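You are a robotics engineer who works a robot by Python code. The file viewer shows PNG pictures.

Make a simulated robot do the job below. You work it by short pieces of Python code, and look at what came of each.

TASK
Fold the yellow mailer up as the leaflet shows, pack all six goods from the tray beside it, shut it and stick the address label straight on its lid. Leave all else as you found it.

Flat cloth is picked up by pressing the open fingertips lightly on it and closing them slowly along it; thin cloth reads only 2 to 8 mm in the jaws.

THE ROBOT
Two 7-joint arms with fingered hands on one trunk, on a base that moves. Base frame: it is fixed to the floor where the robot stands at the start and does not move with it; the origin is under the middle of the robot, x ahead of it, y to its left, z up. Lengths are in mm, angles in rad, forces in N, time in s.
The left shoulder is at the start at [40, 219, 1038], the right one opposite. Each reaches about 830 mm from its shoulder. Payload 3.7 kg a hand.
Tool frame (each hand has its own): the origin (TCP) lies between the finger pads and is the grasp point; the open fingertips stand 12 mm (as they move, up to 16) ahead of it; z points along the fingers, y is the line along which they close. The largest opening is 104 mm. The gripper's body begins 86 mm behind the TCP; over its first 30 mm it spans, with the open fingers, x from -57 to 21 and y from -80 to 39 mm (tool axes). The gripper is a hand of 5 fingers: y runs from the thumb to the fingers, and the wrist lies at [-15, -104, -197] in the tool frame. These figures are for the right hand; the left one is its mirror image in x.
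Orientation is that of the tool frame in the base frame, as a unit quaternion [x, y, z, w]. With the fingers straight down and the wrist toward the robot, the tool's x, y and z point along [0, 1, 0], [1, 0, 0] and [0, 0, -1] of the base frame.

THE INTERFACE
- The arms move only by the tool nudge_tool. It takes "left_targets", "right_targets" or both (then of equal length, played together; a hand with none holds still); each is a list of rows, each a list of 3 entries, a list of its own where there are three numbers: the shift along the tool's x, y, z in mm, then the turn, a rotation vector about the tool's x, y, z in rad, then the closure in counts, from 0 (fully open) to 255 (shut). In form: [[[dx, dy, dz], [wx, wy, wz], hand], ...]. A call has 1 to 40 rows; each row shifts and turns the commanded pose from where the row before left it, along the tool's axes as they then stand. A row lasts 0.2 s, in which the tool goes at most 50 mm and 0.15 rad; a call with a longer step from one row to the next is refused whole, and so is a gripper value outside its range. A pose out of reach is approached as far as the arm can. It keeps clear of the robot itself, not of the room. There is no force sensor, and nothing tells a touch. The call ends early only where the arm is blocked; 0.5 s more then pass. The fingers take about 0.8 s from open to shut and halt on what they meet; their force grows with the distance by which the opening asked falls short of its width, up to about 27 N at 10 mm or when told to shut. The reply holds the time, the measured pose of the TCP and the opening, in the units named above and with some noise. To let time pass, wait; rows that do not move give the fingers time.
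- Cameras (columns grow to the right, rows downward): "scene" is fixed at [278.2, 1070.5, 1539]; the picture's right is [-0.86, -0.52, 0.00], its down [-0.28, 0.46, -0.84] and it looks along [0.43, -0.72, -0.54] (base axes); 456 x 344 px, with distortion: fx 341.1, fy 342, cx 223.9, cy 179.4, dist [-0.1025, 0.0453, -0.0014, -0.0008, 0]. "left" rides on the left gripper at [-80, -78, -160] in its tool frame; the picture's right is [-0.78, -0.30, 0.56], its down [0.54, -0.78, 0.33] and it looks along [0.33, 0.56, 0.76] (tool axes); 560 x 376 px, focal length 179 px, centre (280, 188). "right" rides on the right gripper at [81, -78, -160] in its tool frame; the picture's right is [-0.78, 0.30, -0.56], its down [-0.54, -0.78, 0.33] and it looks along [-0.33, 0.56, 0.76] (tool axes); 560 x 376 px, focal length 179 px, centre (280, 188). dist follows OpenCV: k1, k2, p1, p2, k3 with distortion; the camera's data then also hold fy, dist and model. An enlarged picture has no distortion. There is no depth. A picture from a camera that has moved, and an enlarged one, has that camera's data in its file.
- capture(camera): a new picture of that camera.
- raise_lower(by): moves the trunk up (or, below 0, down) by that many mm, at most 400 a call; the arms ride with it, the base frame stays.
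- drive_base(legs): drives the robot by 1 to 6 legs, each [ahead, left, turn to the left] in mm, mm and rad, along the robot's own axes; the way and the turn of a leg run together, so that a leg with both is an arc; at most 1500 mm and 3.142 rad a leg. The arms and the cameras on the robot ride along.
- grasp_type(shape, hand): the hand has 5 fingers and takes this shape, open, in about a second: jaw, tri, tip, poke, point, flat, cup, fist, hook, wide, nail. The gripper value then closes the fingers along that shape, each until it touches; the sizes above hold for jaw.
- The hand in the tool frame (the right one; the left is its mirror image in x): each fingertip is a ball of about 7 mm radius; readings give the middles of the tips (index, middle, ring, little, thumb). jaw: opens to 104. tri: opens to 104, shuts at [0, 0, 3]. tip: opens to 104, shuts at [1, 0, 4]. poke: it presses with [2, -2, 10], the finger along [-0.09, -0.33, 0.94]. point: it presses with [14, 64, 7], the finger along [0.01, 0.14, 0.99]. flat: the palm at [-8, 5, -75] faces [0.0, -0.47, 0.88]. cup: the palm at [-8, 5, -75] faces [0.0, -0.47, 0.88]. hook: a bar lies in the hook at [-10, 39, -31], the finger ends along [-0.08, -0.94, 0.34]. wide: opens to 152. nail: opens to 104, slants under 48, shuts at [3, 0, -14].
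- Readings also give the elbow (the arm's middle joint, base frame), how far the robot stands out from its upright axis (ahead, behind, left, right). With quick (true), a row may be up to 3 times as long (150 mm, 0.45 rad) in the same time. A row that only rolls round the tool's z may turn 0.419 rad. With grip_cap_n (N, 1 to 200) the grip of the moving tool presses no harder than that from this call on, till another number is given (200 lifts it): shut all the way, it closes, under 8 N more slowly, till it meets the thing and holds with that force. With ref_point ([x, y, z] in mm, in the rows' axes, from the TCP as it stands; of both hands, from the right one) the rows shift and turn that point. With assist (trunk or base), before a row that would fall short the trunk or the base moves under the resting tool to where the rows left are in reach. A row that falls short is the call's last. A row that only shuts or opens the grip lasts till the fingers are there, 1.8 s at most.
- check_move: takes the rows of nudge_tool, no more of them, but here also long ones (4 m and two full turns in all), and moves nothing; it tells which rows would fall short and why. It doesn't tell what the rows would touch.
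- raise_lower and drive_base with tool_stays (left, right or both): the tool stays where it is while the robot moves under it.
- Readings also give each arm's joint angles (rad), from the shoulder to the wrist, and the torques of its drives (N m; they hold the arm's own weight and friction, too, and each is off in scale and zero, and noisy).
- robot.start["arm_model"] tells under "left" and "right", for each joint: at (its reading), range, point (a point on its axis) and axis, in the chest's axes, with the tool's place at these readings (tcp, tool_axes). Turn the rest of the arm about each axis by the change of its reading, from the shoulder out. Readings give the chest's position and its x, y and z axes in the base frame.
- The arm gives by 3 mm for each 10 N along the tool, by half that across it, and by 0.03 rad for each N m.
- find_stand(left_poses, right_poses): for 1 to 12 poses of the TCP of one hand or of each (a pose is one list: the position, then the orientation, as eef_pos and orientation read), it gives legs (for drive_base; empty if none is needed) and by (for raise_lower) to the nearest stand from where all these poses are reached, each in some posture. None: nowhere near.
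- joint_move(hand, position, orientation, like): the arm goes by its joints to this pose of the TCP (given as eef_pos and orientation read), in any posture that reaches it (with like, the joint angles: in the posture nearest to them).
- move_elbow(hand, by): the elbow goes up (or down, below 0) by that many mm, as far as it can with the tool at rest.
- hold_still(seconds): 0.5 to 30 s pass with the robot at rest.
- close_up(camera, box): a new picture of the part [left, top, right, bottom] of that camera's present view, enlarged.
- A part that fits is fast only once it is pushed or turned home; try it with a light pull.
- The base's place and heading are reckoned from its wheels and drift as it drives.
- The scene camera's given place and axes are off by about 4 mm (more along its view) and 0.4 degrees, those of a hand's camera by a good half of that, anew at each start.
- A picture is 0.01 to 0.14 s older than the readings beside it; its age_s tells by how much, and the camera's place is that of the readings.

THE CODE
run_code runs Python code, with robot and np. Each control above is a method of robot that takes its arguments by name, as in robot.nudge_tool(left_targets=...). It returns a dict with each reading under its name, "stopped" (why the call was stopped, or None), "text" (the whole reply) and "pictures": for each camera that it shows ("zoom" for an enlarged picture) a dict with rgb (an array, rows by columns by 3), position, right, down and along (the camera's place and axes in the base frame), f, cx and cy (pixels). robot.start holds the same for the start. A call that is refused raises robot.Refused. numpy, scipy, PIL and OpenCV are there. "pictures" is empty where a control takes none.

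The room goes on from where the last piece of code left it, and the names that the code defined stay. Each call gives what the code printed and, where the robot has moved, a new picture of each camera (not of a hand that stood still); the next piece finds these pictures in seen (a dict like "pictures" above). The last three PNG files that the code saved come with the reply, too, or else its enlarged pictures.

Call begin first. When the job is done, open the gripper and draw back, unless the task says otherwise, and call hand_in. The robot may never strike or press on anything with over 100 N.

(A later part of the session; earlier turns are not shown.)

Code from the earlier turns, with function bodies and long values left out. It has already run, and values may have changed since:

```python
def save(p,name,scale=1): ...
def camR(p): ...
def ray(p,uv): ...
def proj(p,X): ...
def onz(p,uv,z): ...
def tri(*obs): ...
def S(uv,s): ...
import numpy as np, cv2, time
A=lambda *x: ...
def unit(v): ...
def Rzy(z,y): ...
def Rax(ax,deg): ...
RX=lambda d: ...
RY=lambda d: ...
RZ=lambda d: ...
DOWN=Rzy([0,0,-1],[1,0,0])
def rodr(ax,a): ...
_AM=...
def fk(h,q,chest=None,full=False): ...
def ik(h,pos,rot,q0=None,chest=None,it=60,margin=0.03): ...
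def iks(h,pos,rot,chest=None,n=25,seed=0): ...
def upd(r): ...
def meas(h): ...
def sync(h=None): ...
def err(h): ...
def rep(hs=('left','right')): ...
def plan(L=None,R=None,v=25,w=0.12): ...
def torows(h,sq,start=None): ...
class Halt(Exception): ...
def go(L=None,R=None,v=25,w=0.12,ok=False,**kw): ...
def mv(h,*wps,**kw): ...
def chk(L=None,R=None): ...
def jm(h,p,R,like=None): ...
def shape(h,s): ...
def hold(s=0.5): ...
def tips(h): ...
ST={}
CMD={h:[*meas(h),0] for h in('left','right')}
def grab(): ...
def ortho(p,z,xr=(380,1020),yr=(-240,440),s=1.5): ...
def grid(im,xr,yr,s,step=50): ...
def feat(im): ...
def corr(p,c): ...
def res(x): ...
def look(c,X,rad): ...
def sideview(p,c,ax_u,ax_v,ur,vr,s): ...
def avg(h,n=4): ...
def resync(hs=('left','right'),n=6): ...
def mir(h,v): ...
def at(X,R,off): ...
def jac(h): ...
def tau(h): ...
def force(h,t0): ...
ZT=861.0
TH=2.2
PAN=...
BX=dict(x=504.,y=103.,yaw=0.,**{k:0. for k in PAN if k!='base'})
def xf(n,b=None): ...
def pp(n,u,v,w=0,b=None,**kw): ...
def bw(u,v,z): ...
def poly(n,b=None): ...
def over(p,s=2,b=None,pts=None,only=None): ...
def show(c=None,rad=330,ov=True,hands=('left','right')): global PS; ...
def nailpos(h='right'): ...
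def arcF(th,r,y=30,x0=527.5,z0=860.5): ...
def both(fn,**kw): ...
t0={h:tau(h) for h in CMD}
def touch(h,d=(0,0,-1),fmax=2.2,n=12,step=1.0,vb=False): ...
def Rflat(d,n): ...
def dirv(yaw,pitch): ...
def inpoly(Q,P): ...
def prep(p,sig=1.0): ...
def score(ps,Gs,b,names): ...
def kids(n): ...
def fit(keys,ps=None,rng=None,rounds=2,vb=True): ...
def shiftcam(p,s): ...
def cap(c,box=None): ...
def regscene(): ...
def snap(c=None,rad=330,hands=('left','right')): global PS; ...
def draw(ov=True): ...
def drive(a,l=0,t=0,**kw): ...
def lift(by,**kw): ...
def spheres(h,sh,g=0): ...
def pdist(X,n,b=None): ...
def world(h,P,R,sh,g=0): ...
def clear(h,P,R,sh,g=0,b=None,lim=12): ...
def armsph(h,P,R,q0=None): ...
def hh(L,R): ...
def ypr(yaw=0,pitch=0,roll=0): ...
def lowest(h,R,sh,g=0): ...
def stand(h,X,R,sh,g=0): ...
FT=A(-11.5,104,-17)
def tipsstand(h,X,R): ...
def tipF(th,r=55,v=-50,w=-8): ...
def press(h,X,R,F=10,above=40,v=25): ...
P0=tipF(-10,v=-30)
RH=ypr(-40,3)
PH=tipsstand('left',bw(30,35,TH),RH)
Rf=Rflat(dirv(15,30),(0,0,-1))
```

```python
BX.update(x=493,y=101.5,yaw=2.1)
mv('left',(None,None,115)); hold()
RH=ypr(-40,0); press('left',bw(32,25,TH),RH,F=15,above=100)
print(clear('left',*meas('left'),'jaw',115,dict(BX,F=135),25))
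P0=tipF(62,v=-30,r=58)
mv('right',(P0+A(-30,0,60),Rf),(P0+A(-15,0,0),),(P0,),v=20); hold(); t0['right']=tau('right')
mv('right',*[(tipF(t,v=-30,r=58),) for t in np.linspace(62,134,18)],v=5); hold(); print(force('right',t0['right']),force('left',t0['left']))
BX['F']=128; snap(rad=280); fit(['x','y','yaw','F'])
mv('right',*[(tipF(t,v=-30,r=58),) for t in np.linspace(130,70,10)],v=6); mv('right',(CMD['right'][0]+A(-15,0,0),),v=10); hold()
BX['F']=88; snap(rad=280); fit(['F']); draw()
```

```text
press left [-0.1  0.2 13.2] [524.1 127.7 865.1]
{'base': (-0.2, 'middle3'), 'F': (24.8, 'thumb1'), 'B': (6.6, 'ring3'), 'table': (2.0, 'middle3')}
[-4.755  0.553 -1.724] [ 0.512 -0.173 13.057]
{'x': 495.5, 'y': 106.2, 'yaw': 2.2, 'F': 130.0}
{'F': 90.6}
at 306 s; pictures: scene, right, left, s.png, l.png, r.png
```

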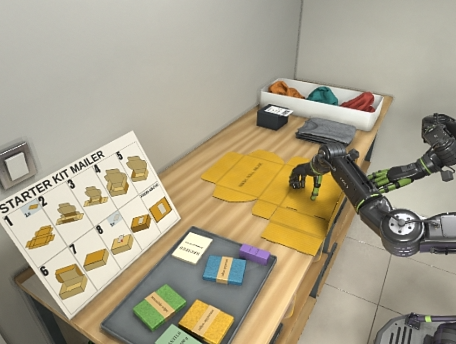

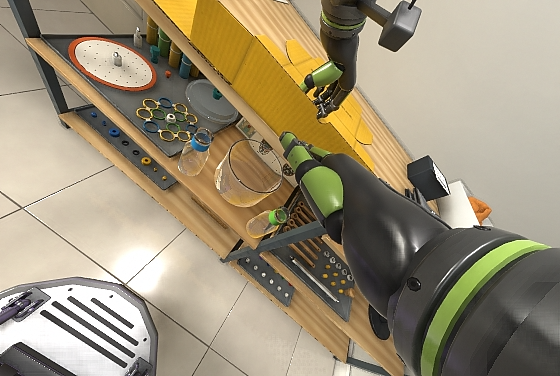

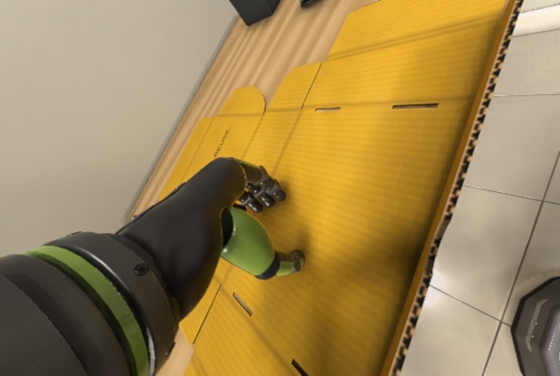

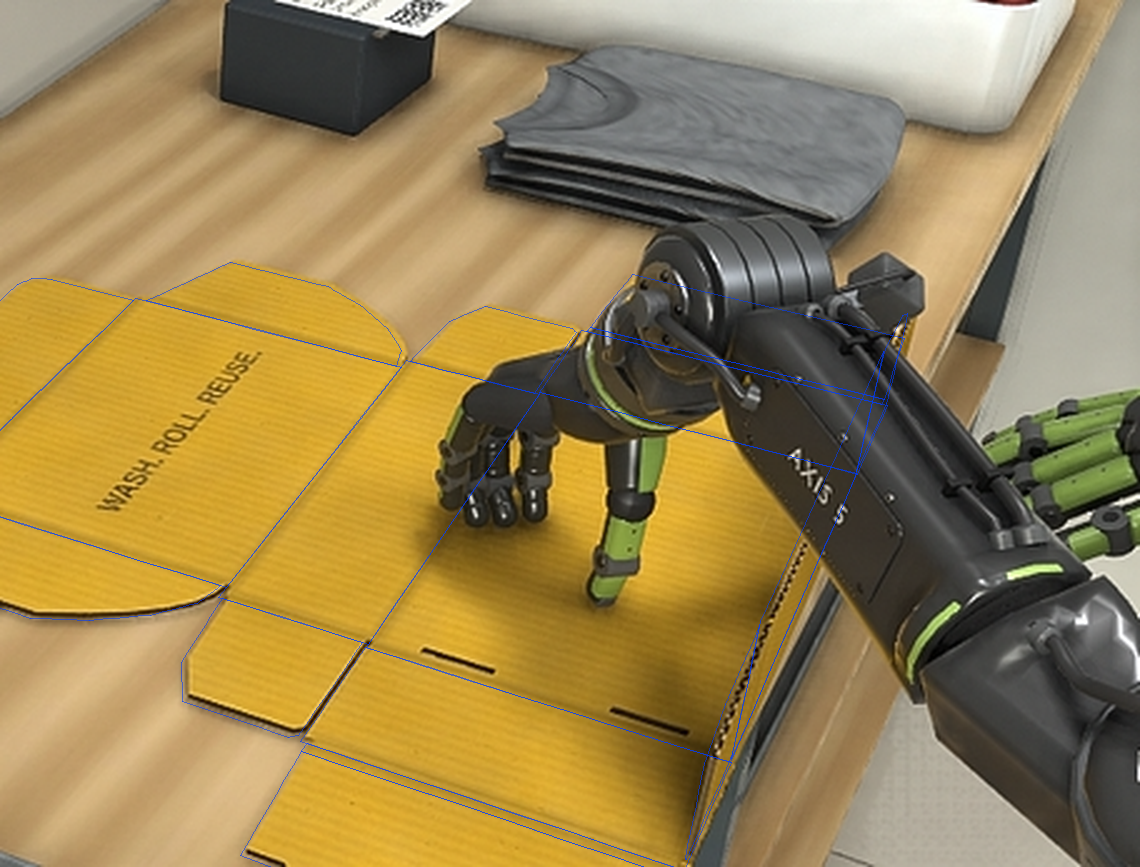

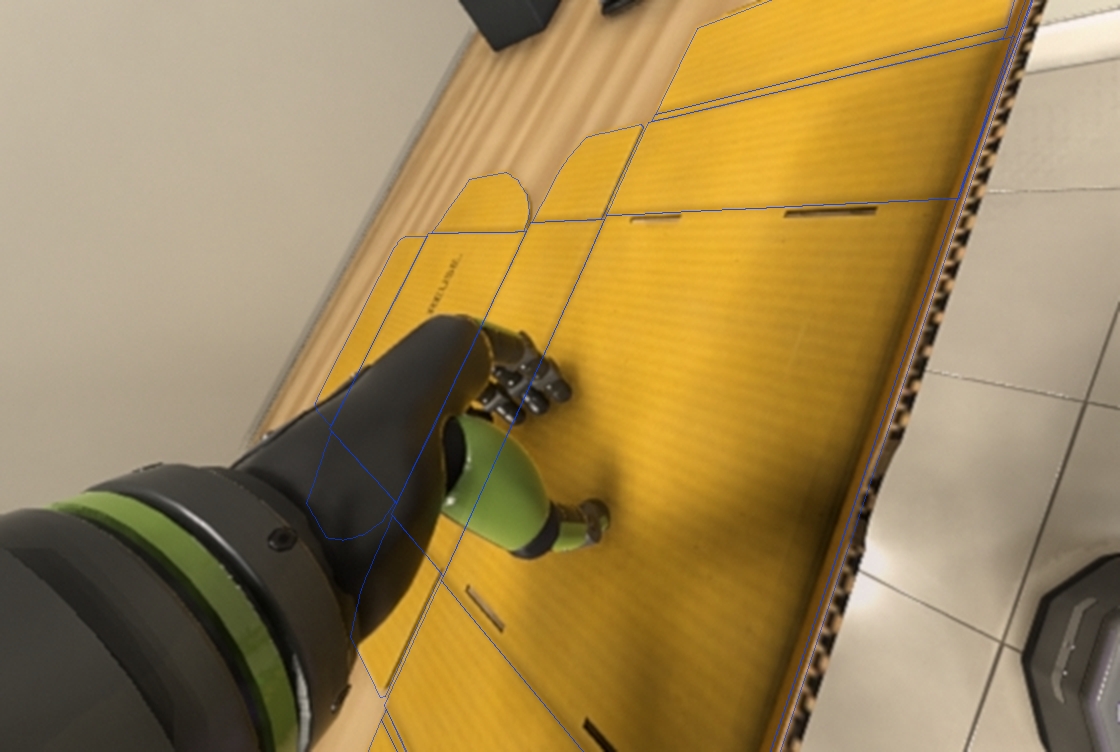

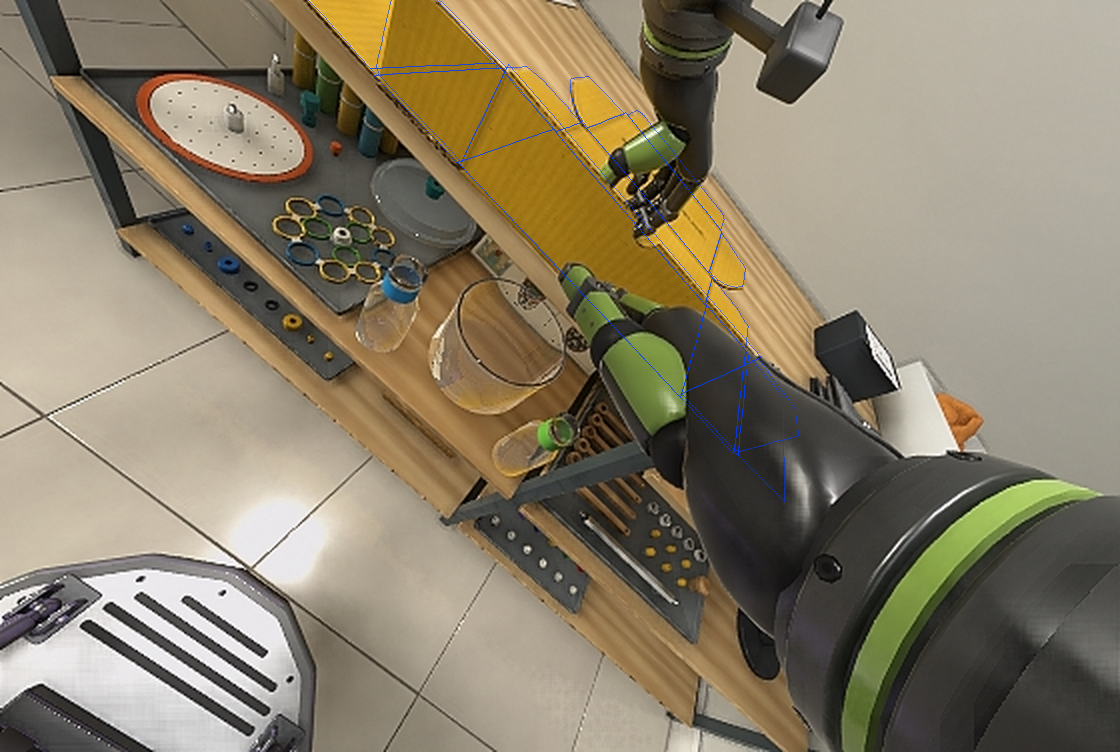

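```python
pr=PS['right']
print('base front',[onz(pr,S(uv,2),z).round(0) for uv in((240,570),(290,608)) for z in (150,250)])
print('shelf',[onz(pr,S(uv,2),z).round(0) for uv in((445,522),(128,250)) for z in (0,100)])
go(L=[(CMD['left'][0]+A(0,0,30),),(A(560,400,1100),ypr(0,0))],R=[(CMD['right'][0]+A(-10,0,40),),(A(480,-230,1100),ypr(0,0))],v=20)
shape('right','jaw'); mv('left',(None,None,0))
hold(); pl=cap('left'); pr=cap('right'); psn=cap('scene')
xr,yr=(300,1060),(-700,950)
grid(ortho(psn,ZT,xr,yr,1.0),xr,yr,1.0).save('a.png')
xr,yr=(300,1060),(-700,100)
grid(ortho(pr,ZT,xr,yr,1.2),xr,yr,1.2).save('b.png')
print(ST['stands out'])
```

```text
base front [array([141., 154., 150.]), array([143., 149., 250.]), array([140.,  47., 150.]), array([142.,  54., 250.])]
shelf [array([ 454., -114.,    0.]), array([425., -92., 100.]), array([451., 859.,   0.]), array([422., 787., 100.])]
[747.0, 365.0, 446.0, 526.0]
at 319 s; pictures: scene, right, left, a.png, b.png
```

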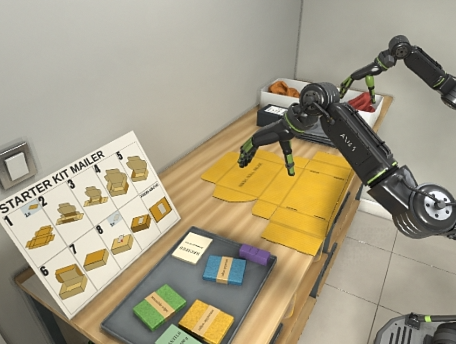

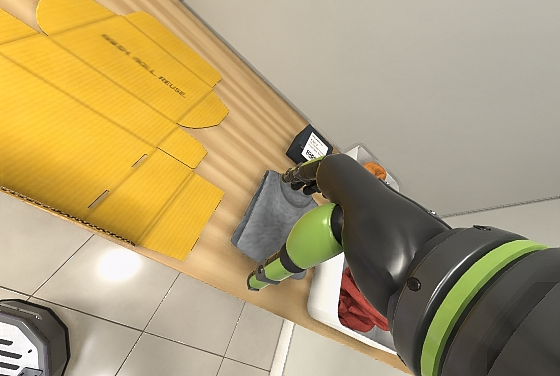

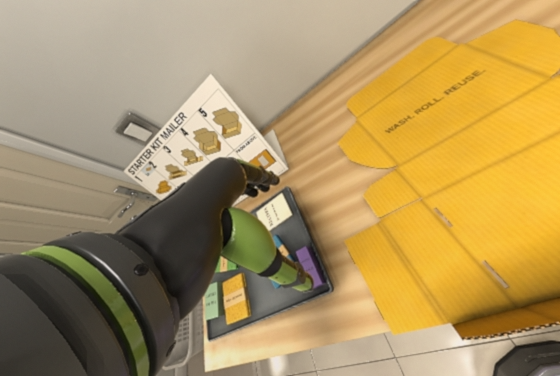

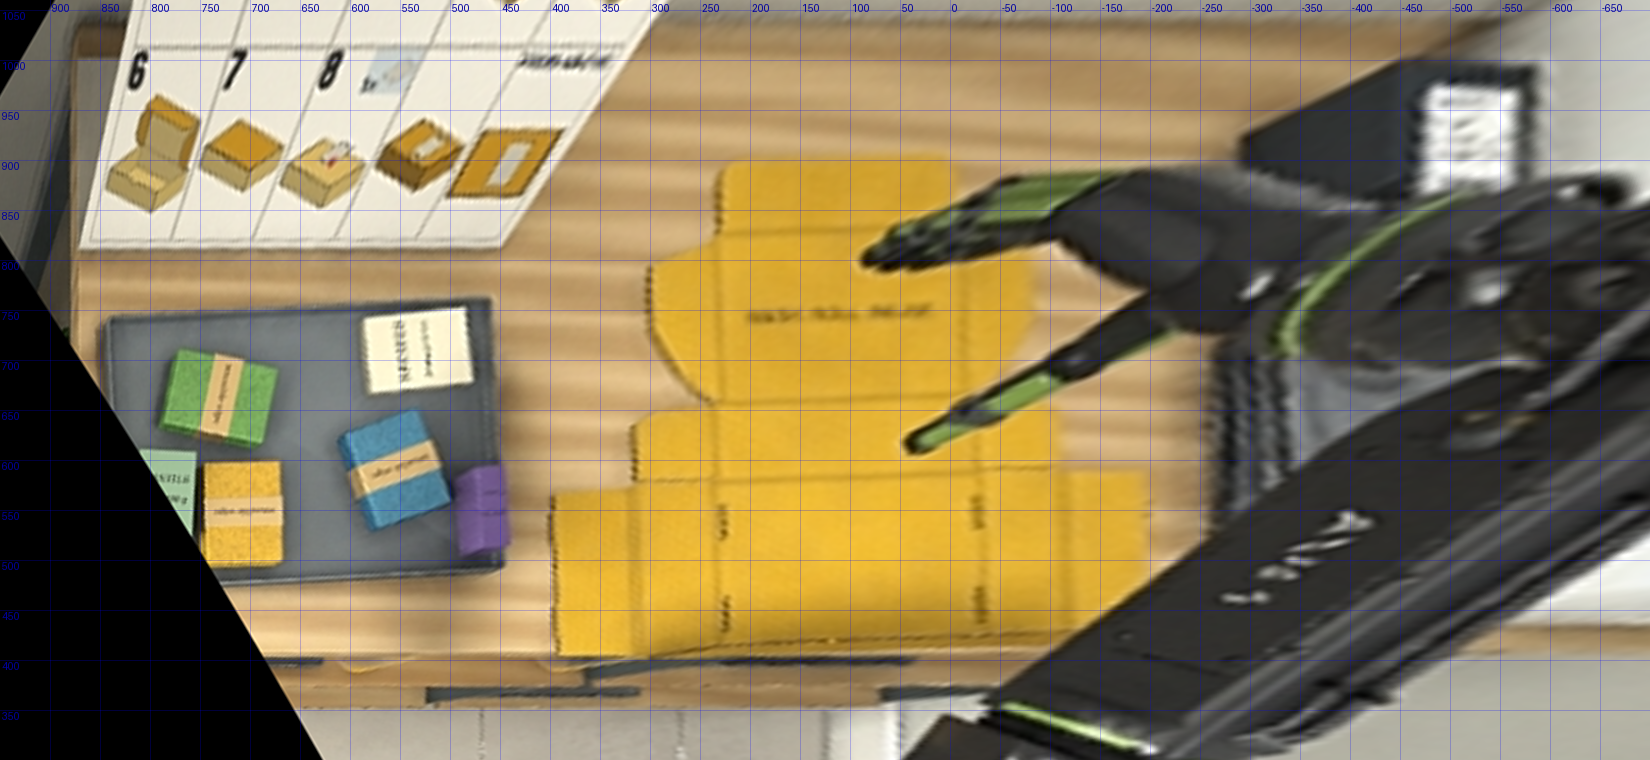

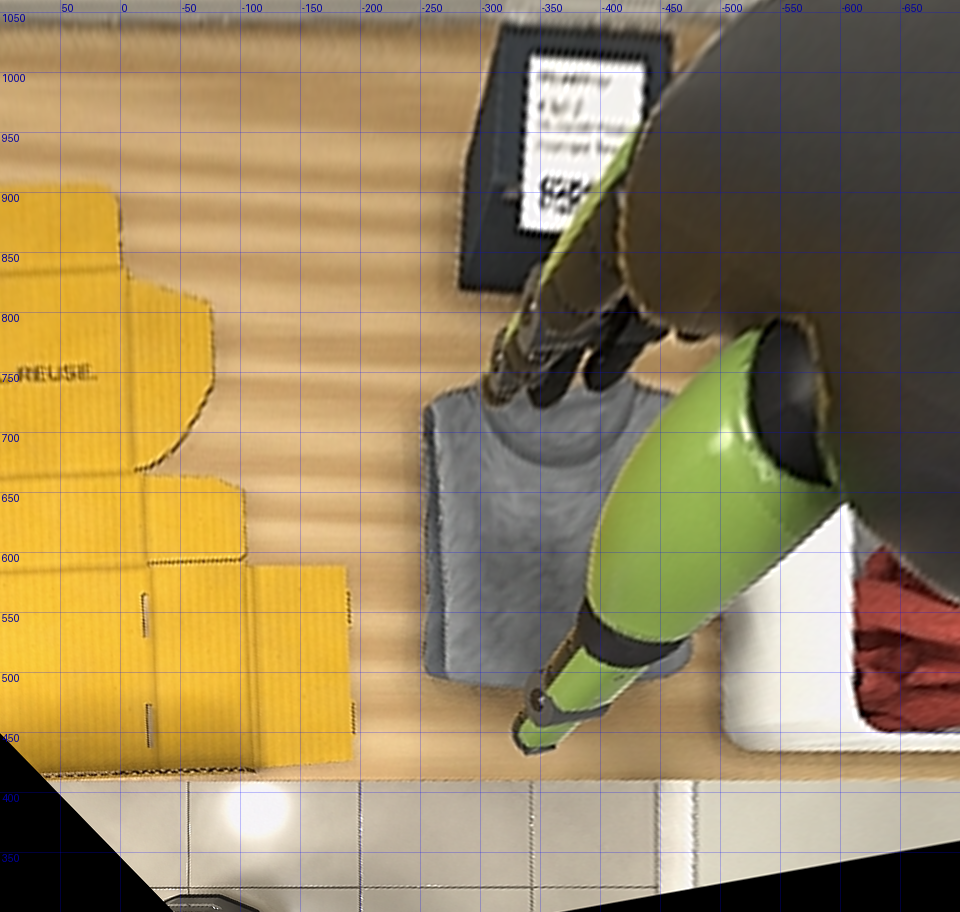

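```python
lib6=r'''
def panR(n,b=None,**kw):
    return xf(n,dict(BX if b is None else b,**kw))[0]
def passive(h,P,R,sh,g,b,flaps,mx=90):
    X,r,nm=world(h,P,R,sh,g); b=dict(b)
    for f in flaps:
        for a in np.arange(mx,b[f]-.1,-2.):
            if (pdist(X,f,dict(b,**{f:a}))-r).min()<-0.5: b[f]=a+2; break
    return b
def chain(h,poses,chest=None,q0=None):
    out=[];q=q0
    for P,R in poses:
        q,e=ik(h,P,R,q,chest,margin=0.05); m=_AM[h]['rng']; out.append((q,e,np.minimum(q-m[:,0],m[:,1]-q).min()))
    return out
'''
open('lib6.py','w').write(lib6); exec(lib6)
BX.update(x=495,y=104,yaw=2.2,F=90)
def padB(th,gam,beta,um=160,vm=100,phi=None):
    Rp=panR('B',B=th if phi is None else phi); g,be=np.radians([gam,beta])
    d=Rp@A(-np.sin(be)*np.cos(g),-np.cos(be)*np.cos(g),-np.sin(g)); R=Rflat(d,Rp[:,2])
    return at(pp('B',um,vm,-8.5-(128-vm)*np.tan(g),B=th),R,mir('left',FT)),R
ch=A(80,102,1119)
poses=[]
for th,gam,beta,phi in((24,22,0,15),(40,20,0,35),(60,15,8,60),(80,10,14,80),(100,6,18,100),(115,4,20,115),(130,4,20,130)):
    P,R=padB(th,gam,beta,phi=phi); poses.append((P,R)); b=passive('left',P,R,'flat',0,dict(BX,B=th),['eBL','wL'],60)
    print(th,(P+R.apply([15,-104,-197])).round(0),b['eBL'],b['wL'],clear('left',P,R,'flat',0,b,20))
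s=iks('left',*poses[0],chest=ch,n=40)
for x in s[:6]: print(x)
for q,e,m in chain('left',poses,ch,s[0][1]): print(q,round(e,3),round(m,2))
```

```text
24 [620. 474. 946.] 62.0 24.0 {'B': (-3.5, 'ring2'), 'lid': (5.6, 'middle2'), 'eBL': (-7.2, 'little3'), 'wL': (1.0, 'thumb2'), 'table': (5.9, 'middle3')}
40 [595. 475. 947.] 62.0 24.0 {'B': (-5.6, 'little3'), 'lid': (4.9, 'index2'), 'eBL': (-7.1, 'little3'), 'wL': (0.7, 'thumb2'), 'table': (16.4, 'little3')}
60 [598. 478. 969.] 62.0 26.0 {'B': (-0.6, 'little3'), 'lid': (1.8, 'index2'), 'eBL': (-1.0, 'little3'), 'wL': (-0.0, 'thumb3')}
80 [586. 475. 997.] 32.0 26.0 {'B': (-0.3, 'ring3'), 'lid': (1.4, 'index2'), 'eBL': (-0.3, 'little3'), 'wL': (-0.4, 'thumb3')}
100 [ 552.  469. 1017.] 24.0 26.0 {'B': (-1.6, 'ring3'), 'lid': (1.2, 'index3'), 'eBL': (-0.2, 'ring3'), 'wL': (-0.4, 'thumb3')}
115 [ 517.  465. 1020.] 20.0 28.0 {'B': (-2.2, 'ring3'), 'lid': (0.6, 'index3'), 'eBL': (-0.5, 'ring3'), 'wL': (-0.2, 'thumb3')}
130 [ 478.  463. 1001.] 20.0 28.0 {'B': (-2.2, 'ring3'), 'lid': (0.6, 'index3'), 'eBL': (-0.5, 'ring3'), 'wL': (-0.2, 'thumb3')}
(np.float64(0.77), array([ 1.225,  0.772, -1.547,  1.028, -0.064,  1.242, -2.142]), array([ 346.27 ,  528.709, 1038.15 ]))
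(np.float64(0.76), array([ 1.344,  0.764, -1.79 ,  1.028,  0.124,  1.245, -2.24 ]), array([ 354.515,  527.108, 1060.682]))
(np.float64(0.73), array([ 1.017,  0.734, -1.111,  1.028, -0.403,  1.281, -1.969]), array([334.341, 520.981, 996.868]))
(np.float64(0.7), array([ 1.38 ,  0.756, -1.867,  1.027,  0.184,  1.25 , -2.271]), array([ 357.493,  525.539, 1067.649]))
(np.float64(0.63), array([ 0.852,  0.633, -0.702,  1.026, -0.737,  1.377, -1.818]), array([327.523, 499.079, 957.717]))
(np.float64(0.62), array([ 0.838,  0.619, -0.658,  1.026, -0.774,  1.391, -1.802]), array([327.124, 495.742, 953.633]))
[ 1.225  0.772 -1.547  1.028 -0.064  1.242 -2.142] 0.001 0.77
[ 1.16   0.859 -1.459  1.185 -0.086  1.188 -2.478] 0.0 0.52
[ 1.172  0.873 -1.407  1.203 -0.223  1.307 -2.817] 0.001 0.19
[ 1.057  0.907 -1.146  1.323 -0.504  1.35  -2.952] 0.0 0.05
[ 0.685  0.813 -0.52   1.526 -0.976  1.475 -2.952] 0.0 0.05
[ 0.47   0.327  0.158  1.704 -1.55   1.957 -2.952] 0.011 0.05
[ 0.168  0.6   -0.004  1.905 -1.37   1.557 -2.952] 0.357 0.05
at 319 s; pictures: none, as the robot has not moved
```

```python
def padB(th,gam,beta,um=165,vm=98,phi=None,off=0):
    Rp=panR('B',B=th if phi is None else phi); g,be=np.radians([gam,beta])
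    d=Rp@A(-np.sin(be)*np.cos(g),-np.cos(be)*np.cos(g),-np.sin(g)); R=Rflat(d,Rp[:,2])
    return at(pp('B',um,vm,-8.5-(132-vm)*np.tan(g)-off,B=th),R,mir('left',FT)),R
KEY=[(42,20,16,42),(60,14,18,60),(80,8,20,80),(100,4,22,100),(115,2,24,115),(132,2,24,130)]
for ch in (A(80,102,1119),A(80,102,1200),A(80,160,1160)):
  poses=[]
  for th,gam,beta,phi in KEY:
    P,R=padB(th,gam,beta,phi=phi); poses.append((P,R))
    if ch[2]==1119:
        b=passive('left',P,R,'flat',0,dict(BX,B=th),['eBL','wL'],60)
        print(th,(P+R.apply([15,-104,-197])).round(0),b['eBL'],b['wL'],clear('left',P,R,'flat',0,b,20))
  s=[x for x in iks('left',*poses[0],chest=ch,n=40) if x[1][5]<0]
  print(ch,len(s))
  if s:
    for q,e,m in chain('left',poses,ch,s[0][1]): print(q,round(e,3),round(m,2),fk('left',q,ch,True)[2][3].round(0))
```

```text
42 [648. 466. 995.] 32.0 56.0 {'B': (1.5, 'little3'), 'lid': (2.3, 'index2'), 'eBL': (-0.5, 'little3'), 'wL': (-0.2, 'thumb3')}
60 [ 629.  468. 1011.] 26.0 50.0 {'B': (1.6, 'ring2'), 'lid': (1.9, 'index2'), 'eBL': (-0.5, 'little3'), 'wL': (-0.3, 'thumb3')}
80 [ 601.  466. 1028.] 22.0 44.0 {'B': (-0.1, 'ring3'), 'lid': (1.6, 'index2'), 'eBL': (-0.5, 'little3'), 'wL': (-0.4, 'thumb3')}
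100 [ 557.  461. 1041.] 20.0 46.0 {'B': (-1.8, 'ring3'), 'lid': (0.3, 'thumb3'), 'eBL': (-0.4, 'little3'), 'wL': (-0.4, 'thumb3')}
115 [ 516.  455. 1044.] 20.0 62.0 {'B': (-2.6, 'ring3'), 'lid': (-1.4, 'thumb3'), 'eBL': (-0.1, 'ring3'), 'wL': (-1.4, 'thumb3')}
132 [ 468.  453. 1023.] 22.0 20.0 {'B': (-3.1, 'ring3'), 'lid': (0.2, 'thumb3'), 'eBL': (-0.4, 'ring3'), 'wL': (-0.4, 'thumb3')}
[  80.  102. 1119.] 9
[ 1.058  0.634 -0.906  0.941  2.407 -1.561  0.873] 0.001 0.45 [ 356.  497. 1000.]
[ 1.012  0.702 -0.855  1.097  2.386 -1.557  0.648] 0.0 0.45 [340. 515. 997.]
[ 0.952  0.787 -0.805  1.292  2.333 -1.526  0.412] 0.0 0.48 [318. 536. 995.]
[ 0.857  0.901 -0.752  1.538  2.248 -1.415  0.196] 0.0 0.59 [286. 562. 994.]
[ 0.754  1.002 -0.708  1.737  2.164 -1.274  0.043] 0.0 0.7 [255. 582. 997.]
[ 0.565  1.106 -0.642  1.911  2.107 -1.058 -0.186] 0.001 0.6 [215. 600. 999.]
[  80.  102. 1200.] 11
[ 0.994  0.537 -0.943  0.718  2.378 -1.608  0.664] 0.0 0.4 [ 361.  470. 1057.]
[ 0.934  0.631 -0.902  0.929  2.358 -1.576  0.45 ] 0.0 0.43 [ 340.  496. 1053.]
[ 0.861  0.735 -0.862  1.164  2.304 -1.514  0.219] 0.0 0.49 [ 314.  523. 1050.]
[ 0.753  0.859 -0.816  1.433  2.219 -1.372  0.005] 0.0 0.64 [ 279.  552. 1051.]
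[ 0.643  0.959 -0.778  1.636  2.134 -1.209 -0.149] 0.0 0.73 [ 247.  573. 1054.]
[ 0.46   1.04  -0.72   1.791  2.085 -0.995 -0.388] 0.001 0.72 [ 209.  589. 1053.]
[  80.  160. 1160.] 11
[ 0.974  0.519 -0.865  0.952  2.307 -1.467  0.858] 0.0 0.54 [ 361.  524. 1012.]
[ 0.926  0.584 -0.822  1.116  2.279 -1.461  0.641] 0.0 0.55 [ 345.  542. 1007.]
[ 0.867  0.664 -0.786  1.317  2.215 -1.429  0.419] 0.0 0.58 [ 325.  564. 1004.]
[ 0.778  0.766 -0.752  1.564  2.109 -1.32   0.226] 0.0 0.69 [ 297.  590. 1001.]
[ 0.687  0.852 -0.729  1.76   1.994 -1.187  0.102] 0.0 0.75 [ 270.  610. 1001.]
[ 0.523  0.931 -0.688  1.924  1.886 -0.992 -0.089] 0.0 0.59 [232. 627. 995.]
at 319 s; pictures: none, as the robot has not moved
```

```python
lib7=r'''
def xf(n,b=None):
    b=BX if b is None else b
    if n=='base':
        R,t=RZ(b['yaw']).as_matrix(),A(b['x'],b['y'],ZT+TH/2)
        if b.get('tilt') is not None:
            Q,c=b['tilt']; Q=Q.as_matrix(); R,t=Q@R,Q@(t-c)+c
        return R,t
    par,hp,ax,_=PAN[n]; R,t=xf(par,b); Q=rodr(A(ax[0],ax[1],0),np.radians(b[n])); h=A(hp[0],hp[1],0)
    return R@Q,t+R@(h-Q@h)
def about(pose,Q,c): return (Q.apply(pose[0]-c)+c,Q*pose[1])
'''
open('lib7.py','w').write(lib7); exec(lib7)
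both(lambda h,s:[(A(400,104+s*230,1060),DOWN)],v=30)
lift(40)
drive(185)
snap(rad=330); fit(['x','y','yaw'],[PS['left'],PS['right']]); regscene(); fit(['F']); draw(); rep()
```

```text
lift None [-108.7, 102.3, 1165.5]
drive None [74.9, 102.1, 0.007]
{'x': 499.8, 'y': 103.0, 'yaw': 2.2}
scene off [ 5.5  -2.    0.34]
{'F': 87.8}
L [ 586.4  334.  1099.9] err [0. 0. 0.] [0. 0. 0.] w 98.7 q [ 1.36  0.82 -0.83  1.9   1.06 -1.77  0.81]
R [ 587.5 -124.8 1100.6] err [0. 0. 0.] [0. 0. 0.] w 104.1 q [ 1.47  0.88 -0.99  1.9   1.13 -1.68  0.86]
at 325 s; pictures: scene, right, left, s.png, l.png, r.png
```

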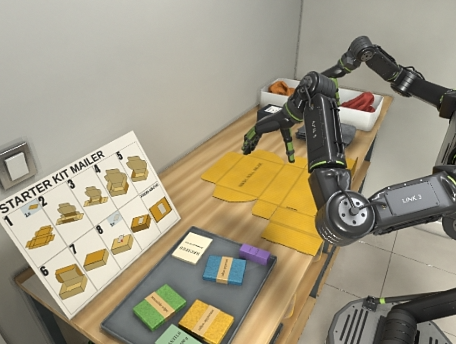

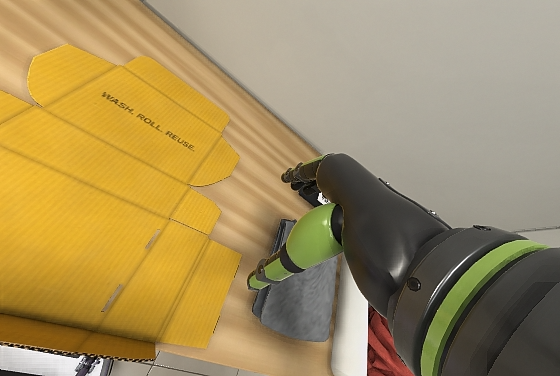

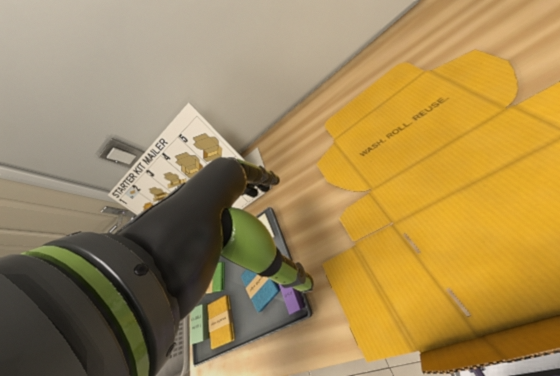

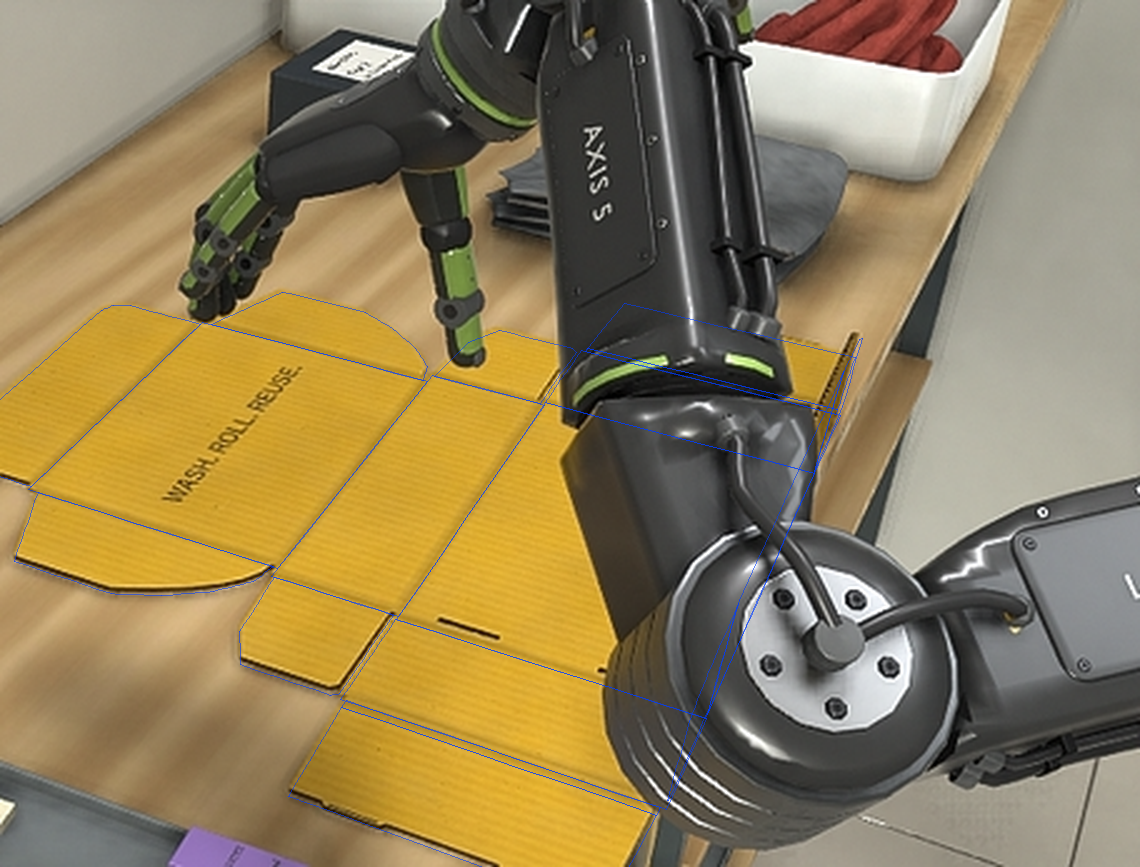

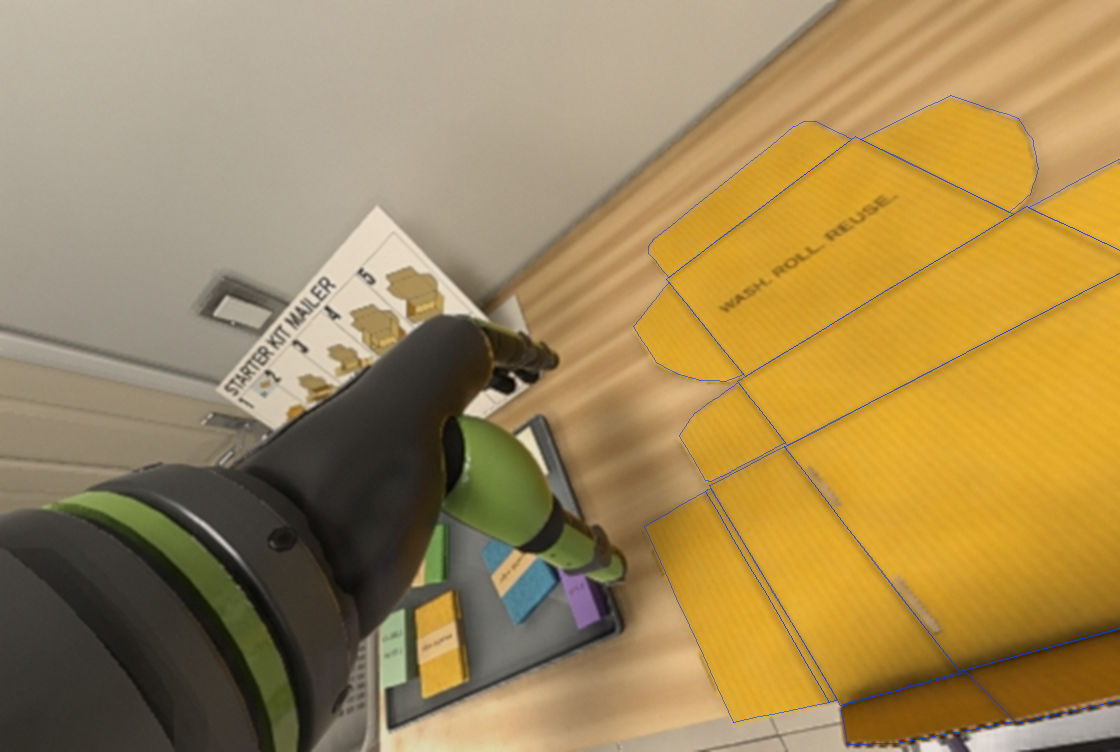

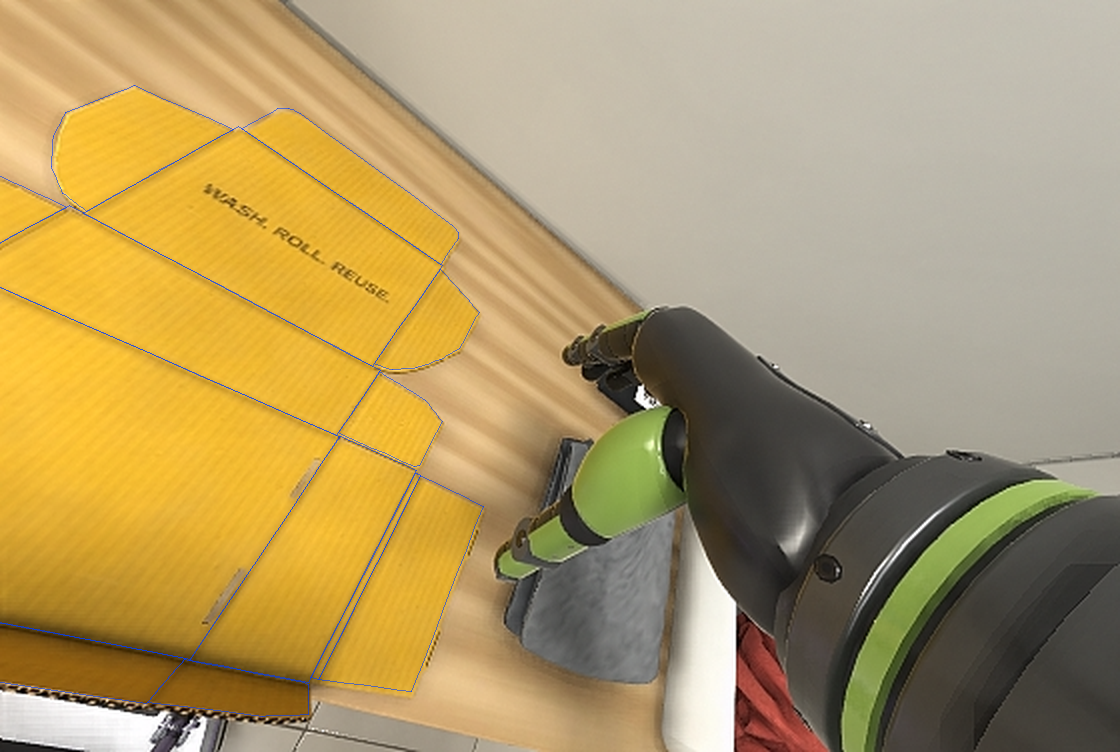

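```python
BX['F']=90
def padB(th,gam,beta,um=162,vm=98,phi=None,off=0):
    Rp=panR('B',B=th if phi is None else phi); g,be=np.radians([gam,beta])
    d=Rp@A(-np.sin(be)*np.cos(g),-np.cos(be)*np.cos(g),-np.sin(g)); R=Rflat(d,Rp[:,2])
    return at(pp('B',um,vm,-8.5-(132-vm)*np.tan(g)-off,B=th),R,mir('left',FT)),R
PL0=padB(33,22,10,phi=30)
print('wrist',PL0[0]+PL0[1].apply([15,-104,-197]),clear('left',*PL0,'flat',0,dict(BX,B=33),20))
PR0=(pp('F',-86.5-50,75,0),ypr(0,0)); print(PR0[0],clear('right',*PR0,'jaw',255,None,20))
axd=RZ(BX['yaw']).apply([0.835,0.55,0]); cpt=bw(303,-190,0)
for al in (0,10,22,25):
    Q=Rax(axd,al); b=dict(BX,tilt=(Q,cpt)); pr_=about(PR0,Q,cpt)
    print(al,pr_[0].round(0),ik('right',*pr_),[round(poly(n,b)[:,2].min()-ZT) for n in('iR','tuck','wR','eBL','wL')],clear('left',*PL0,'flat',0,b,40))
for yaw,pit,u,v in((20,15,-35,30),(10,12,-38,30),(30,12,-35,20)):
    RH=ypr(yaw,pit); PH=stand('right',bw(u,v,TH),RH,'jaw',235); print(yaw,pit,ik('right',PH,RH))
    for B,lid in((126,3),(130,8)): print('   ',clear('right',PH,RH,'jaw',235,dict(BX,B=B,lid=lid,wL=25,eBL=15),30))
    print(hh((*padB(128,2,24),'flat',0),(PH,RH,'jaw',235)))
```

```text
wrist [646.817 468.009 971.201] {'B': (-3.1, 'little3'), 'lid': (4.6, 'index2'), 'eBL': (-8.8, 'ring1'), 'wL': (-8.7, 'index1'), 'table': (13.8, 'ring3')}
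[410.435 174.624 912.1  ] {'F': (-3.1, 'index3')}
0 [410. 175. 912.] (array([ 1.23 ,  0.052, -1.536,  2.108,  0.643, -1.965,  1.794]), 5.3686135099045104e-05) [1, 1, 1, 1, 1] {'base': (30.9, 'little3'), 'B': (11.6, 'ring3'), 'lid': (14.6, 'middle3'), 'eBL': (11.6, 'little3'), 'wL': (20.5, 'middle3'), 'oL': (30.4, 'little3'), 'table': (13.8, 'ring3')}
10 [419. 162. 987.] (array([ 1.338,  0.17 , -1.302,  2.175,  0.909, -1.904,  1.777]), 9.697841982654716e-06) [7, 3, 1, 61, 44] {'B': (9.1, 'index2'), 'lid': (5.0, 'index2'), 'eBL': (-5.9, 'palm'), 'wL': (-2.3, 'index1'), 'oL': (33.5, 'palm'), 'sL': (34.4, 'palm'), 'iL': (24.1, 'palm'), 'table': (13.8, 'ring3')}
22 [ 440.  133. 1072.] (array([ 1.43 ,  0.34 , -1.042,  2.132,  1.222, -1.802,  1.682]), 3.906000869443031e-05) [14, 5, 1, 130, 94] {'table': (13.8, 'ring3')}
25 [ 447.  124. 1091.] (array([ 1.444,  0.38 , -0.985,  2.1  ,  1.293, -1.781,  1.645]), 9.157343049985609e-06) [16, 5, 1, 147, 105] {'table': (13.8, 'ring3')}
20 15 (array([ 0.99 ,  0.417, -1.516,  2.203,  0.152, -1.488,  1.307]), 4.440857678845463e-05)
    {'base': (0.0, 'thumb3'), 'F': (1.9, 'thumb1'), 'B': (28.0, 'little1'), 'lid': (1.5, 'palm'), 'table': (2.2, 'thumb3')}
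    {'base': (0.0, 'thumb3'), 'F': (1.9, 'thumb1'), 'B': (24.0, 'little1'), 'lid': (-13.1, 'palm'), 'tuck': (3.7, 'wrist'), 'table': (2.2, 'thumb3')}
(58, 'index3', 'index1')
10 12 (array([ 1.047,  0.327, -1.555,  2.166,  0.21 , -1.676,  1.471]), 2.295582317962544e-05)
    {'base': (0.0, 'thumb3'), 'F': (2.5, 'thumb1'), 'lid': (5.6, 'palm'), 'table': (2.2, 'thumb3')}
    {'base': (0.0, 'thumb3'), 'F': (2.5, 'thumb1'), 'B': (28.7, 'ring1'), 'lid': (-9.4, 'palm'), 'tuck': (0.4, 'wrist'), 'table': (2.2, 'thumb3')}
(57, 'index3', 'index1')
30 12 (array([ 0.97 ,  0.508, -1.428,  2.205,  0.306, -1.308,  1.089]), 1.377266582105648e-05)
    {'base': (0.0, 'thumb3'), 'F': (7.6, 'thumb1'), 'B': (20.2, 'little1'), 'lid': (-5.2, 'palm'), 'tuck': (23.4, 'wrist'), 'table': (2.2, 'thumb3')}
    {'base': (0.0, 'thumb3'), 'F': (7.6, 'thumb1'), 'B': (16.0, 'little1'), 'lid': (-15.7, 'palm'), 'tuck': (-15.5, 'wrist'), 'table': (2.2, 'thumb3')}
(62, 'index3', 'index1')
at 325 s; pictures: none, as the robot has not moved
```

```python
shape('left','flat')
def sh_(pose,d): return (pose[0]+A(d),pose[1])
wpsL=[sh_(padB(110,10,24),(30,120,90)),sh_(padB(70,16,16),(0,140,90)),sh_(PL0,(0,135,70))]
print(chk(L=wpsL))
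mv('left',*wpsL,v=30,w=0.12); rep(['left']); print(ST['left_elbow'])
PR0=(pp('F',-86.5-50,65,0),ypr(0,10))
mv('right',(PR0[0]+A(0,0,90),PR0[1],130),v=30); mv('right',(PR0[0],),v=12); hold(); rep(['right'])
mv('right',(None,None,255),grip_cap_n=15); hold(); print(ST['right_width'],ST['right_fingertips'])
mv('right',*[about(PR0,Rax(axd,a),cpt) for a in np.linspace(0,10,8)],v=8); hold(); rep(['right'])
BX['tilt']=(Rax(axd,10),cpt); snap(rad=400); draw()
```

```text
every row is in reach
left fingertips at the last pose, as now bent (base frame): [[674.0, 348.0, 972.0], [657.0, 341.0, 956.0], [638.0, 354.0, 949.0], [616.0, 378.0, 949.0], [699.0, 384.0, 1013.0]]
L [ 623.7  380.8 1049. ] err [-0.6 -0.2  1.6] [ 0.2 -0.1  0.3] w 95.9 q [ 1.34  0.55 -1.44  0.14  2.85 -2.01  0.75]
[387.7, 469.7, 1103.4]
R [408.4 164.8 912.1] err [-2.4  0.2  0. ] [-0.2  0.1  0.1] w 51.3 q [ 1.61 -0.03 -1.89  2.21  0.76 -1.81  2.23]
0.2 [[6.0, 2.1, 4.5], [-10.5, 3.6, 2.3], [-27.4, 1.5, 1.4], [-42.0, 2.4, -12.1], [0.7, -10.5, 3.0]]
R [418.7 152.8 986.3] err [-1.1  0.7  0.8] [-0.1  0.   0.2] w 0.2 q [ 1.7   0.19 -1.65  2.3   0.94 -1.7   2.12]
at 345 s; pictures: scene, right, left, s.png, l.png, r.png
```

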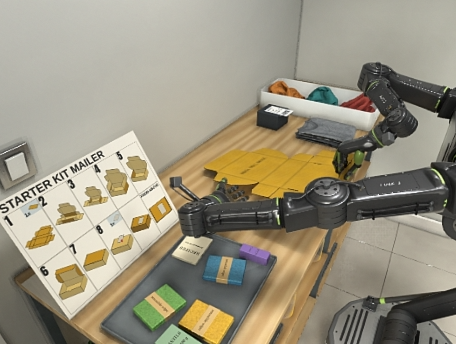

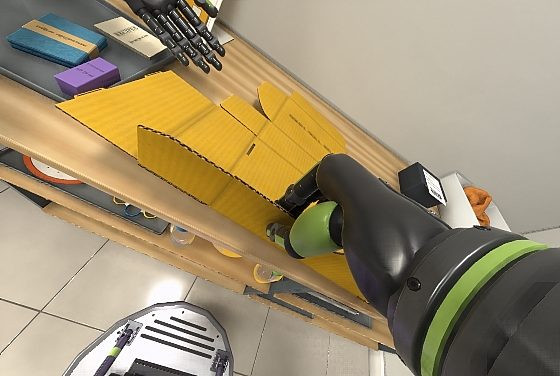

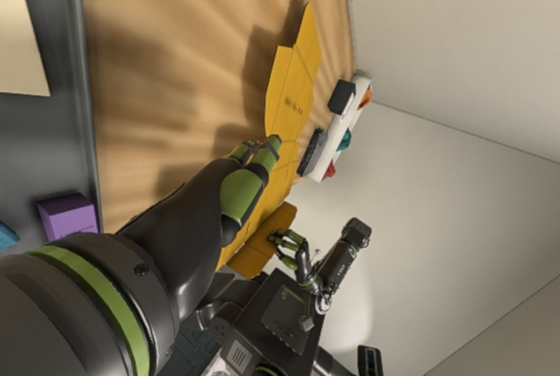

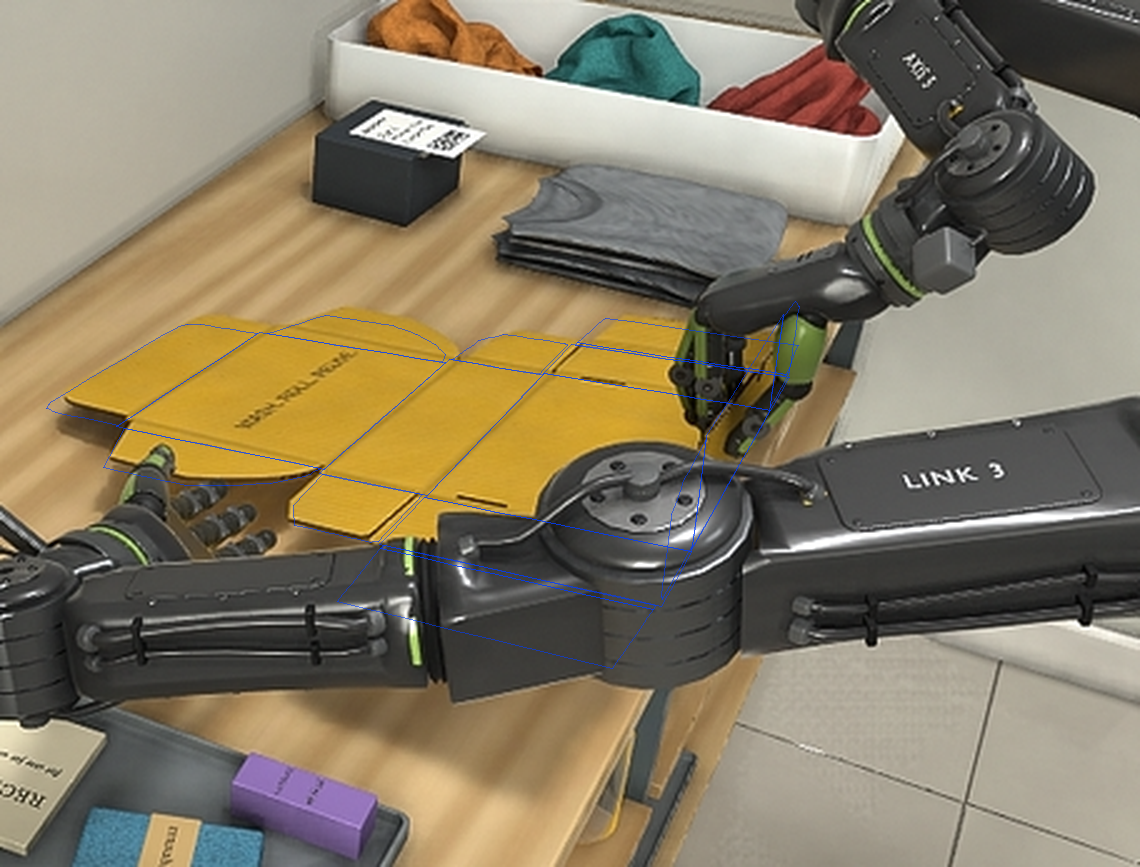

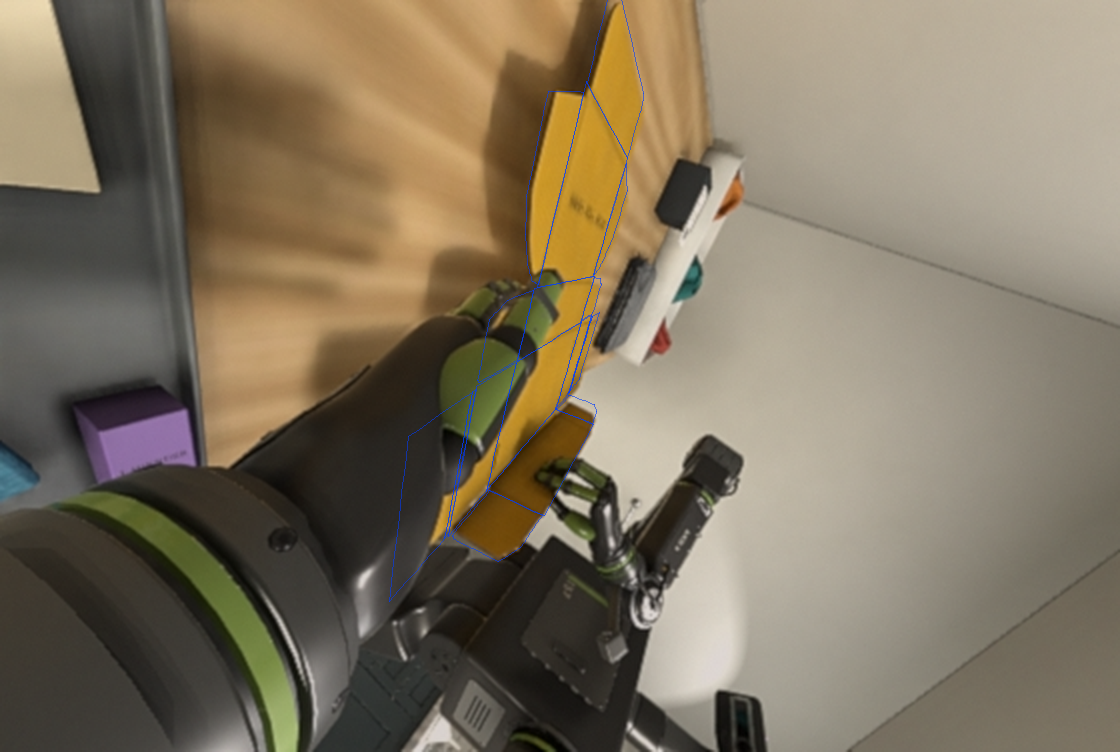

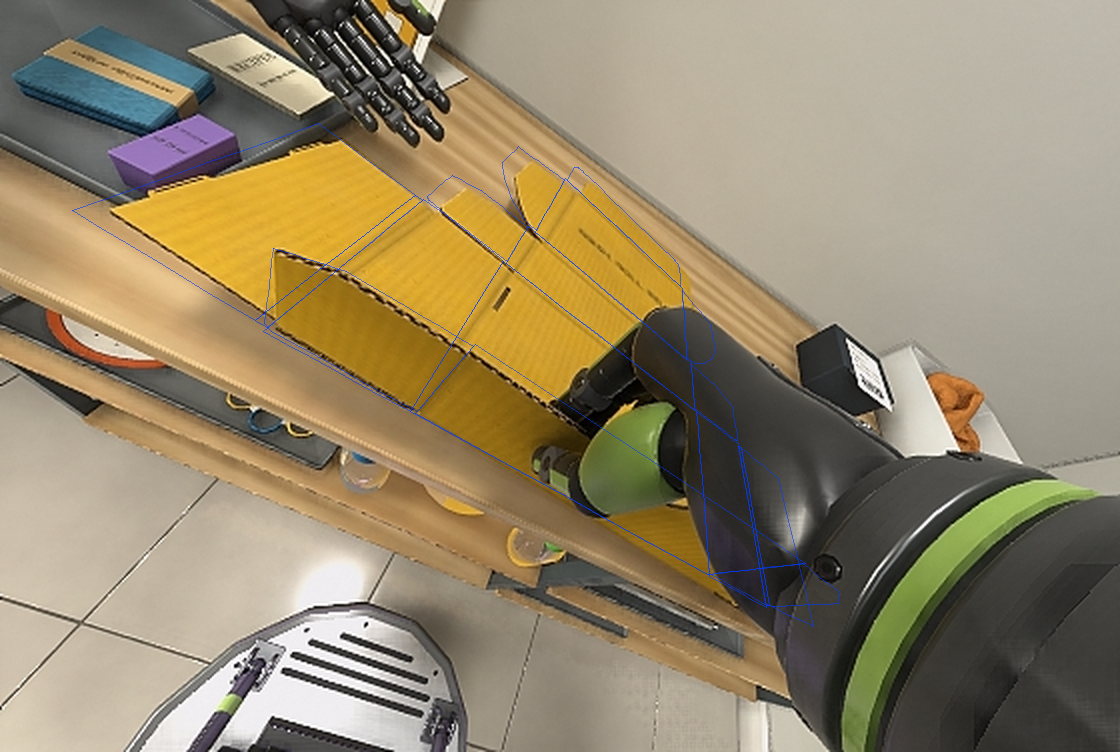

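```python
mv('right',*[about(PR0,Rax(axd,a),cpt) for a in np.linspace(10,22,8)],v=8)
mv('left',sh_(PL0,(0,100,15)),v=15); hold(); rep(); print(ST['left_elbow'])
BX['tilt']=(Rax(axd,22),cpt); snap(rad=400); fit(['x','y','yaw'],rng={'x':15,'y':20,'yaw':5}); draw()
```

```text
L [621.9 345.3 991.4] err [-2.4 -0.7 -1. ] [ 0.1 -0.2 -0. ] w 95.9 q [ 1.16  0.54 -1.02  0.31  2.48 -1.88  0.75]
R [ 438.8  123.1 1069.3] err [-1.3 -0.7  0.9] [-0.4 -0.1  0.3] w 0.2 q [ 1.76  0.47 -1.39  2.28  1.21 -1.54  1.92]
[374.9, 473.9, 1063.7]
{'x': 497.6, 'y': 85.7, 'yaw': -1.2}
at 351 s; pictures: scene, right, left, s.png, l.png, r.png
```

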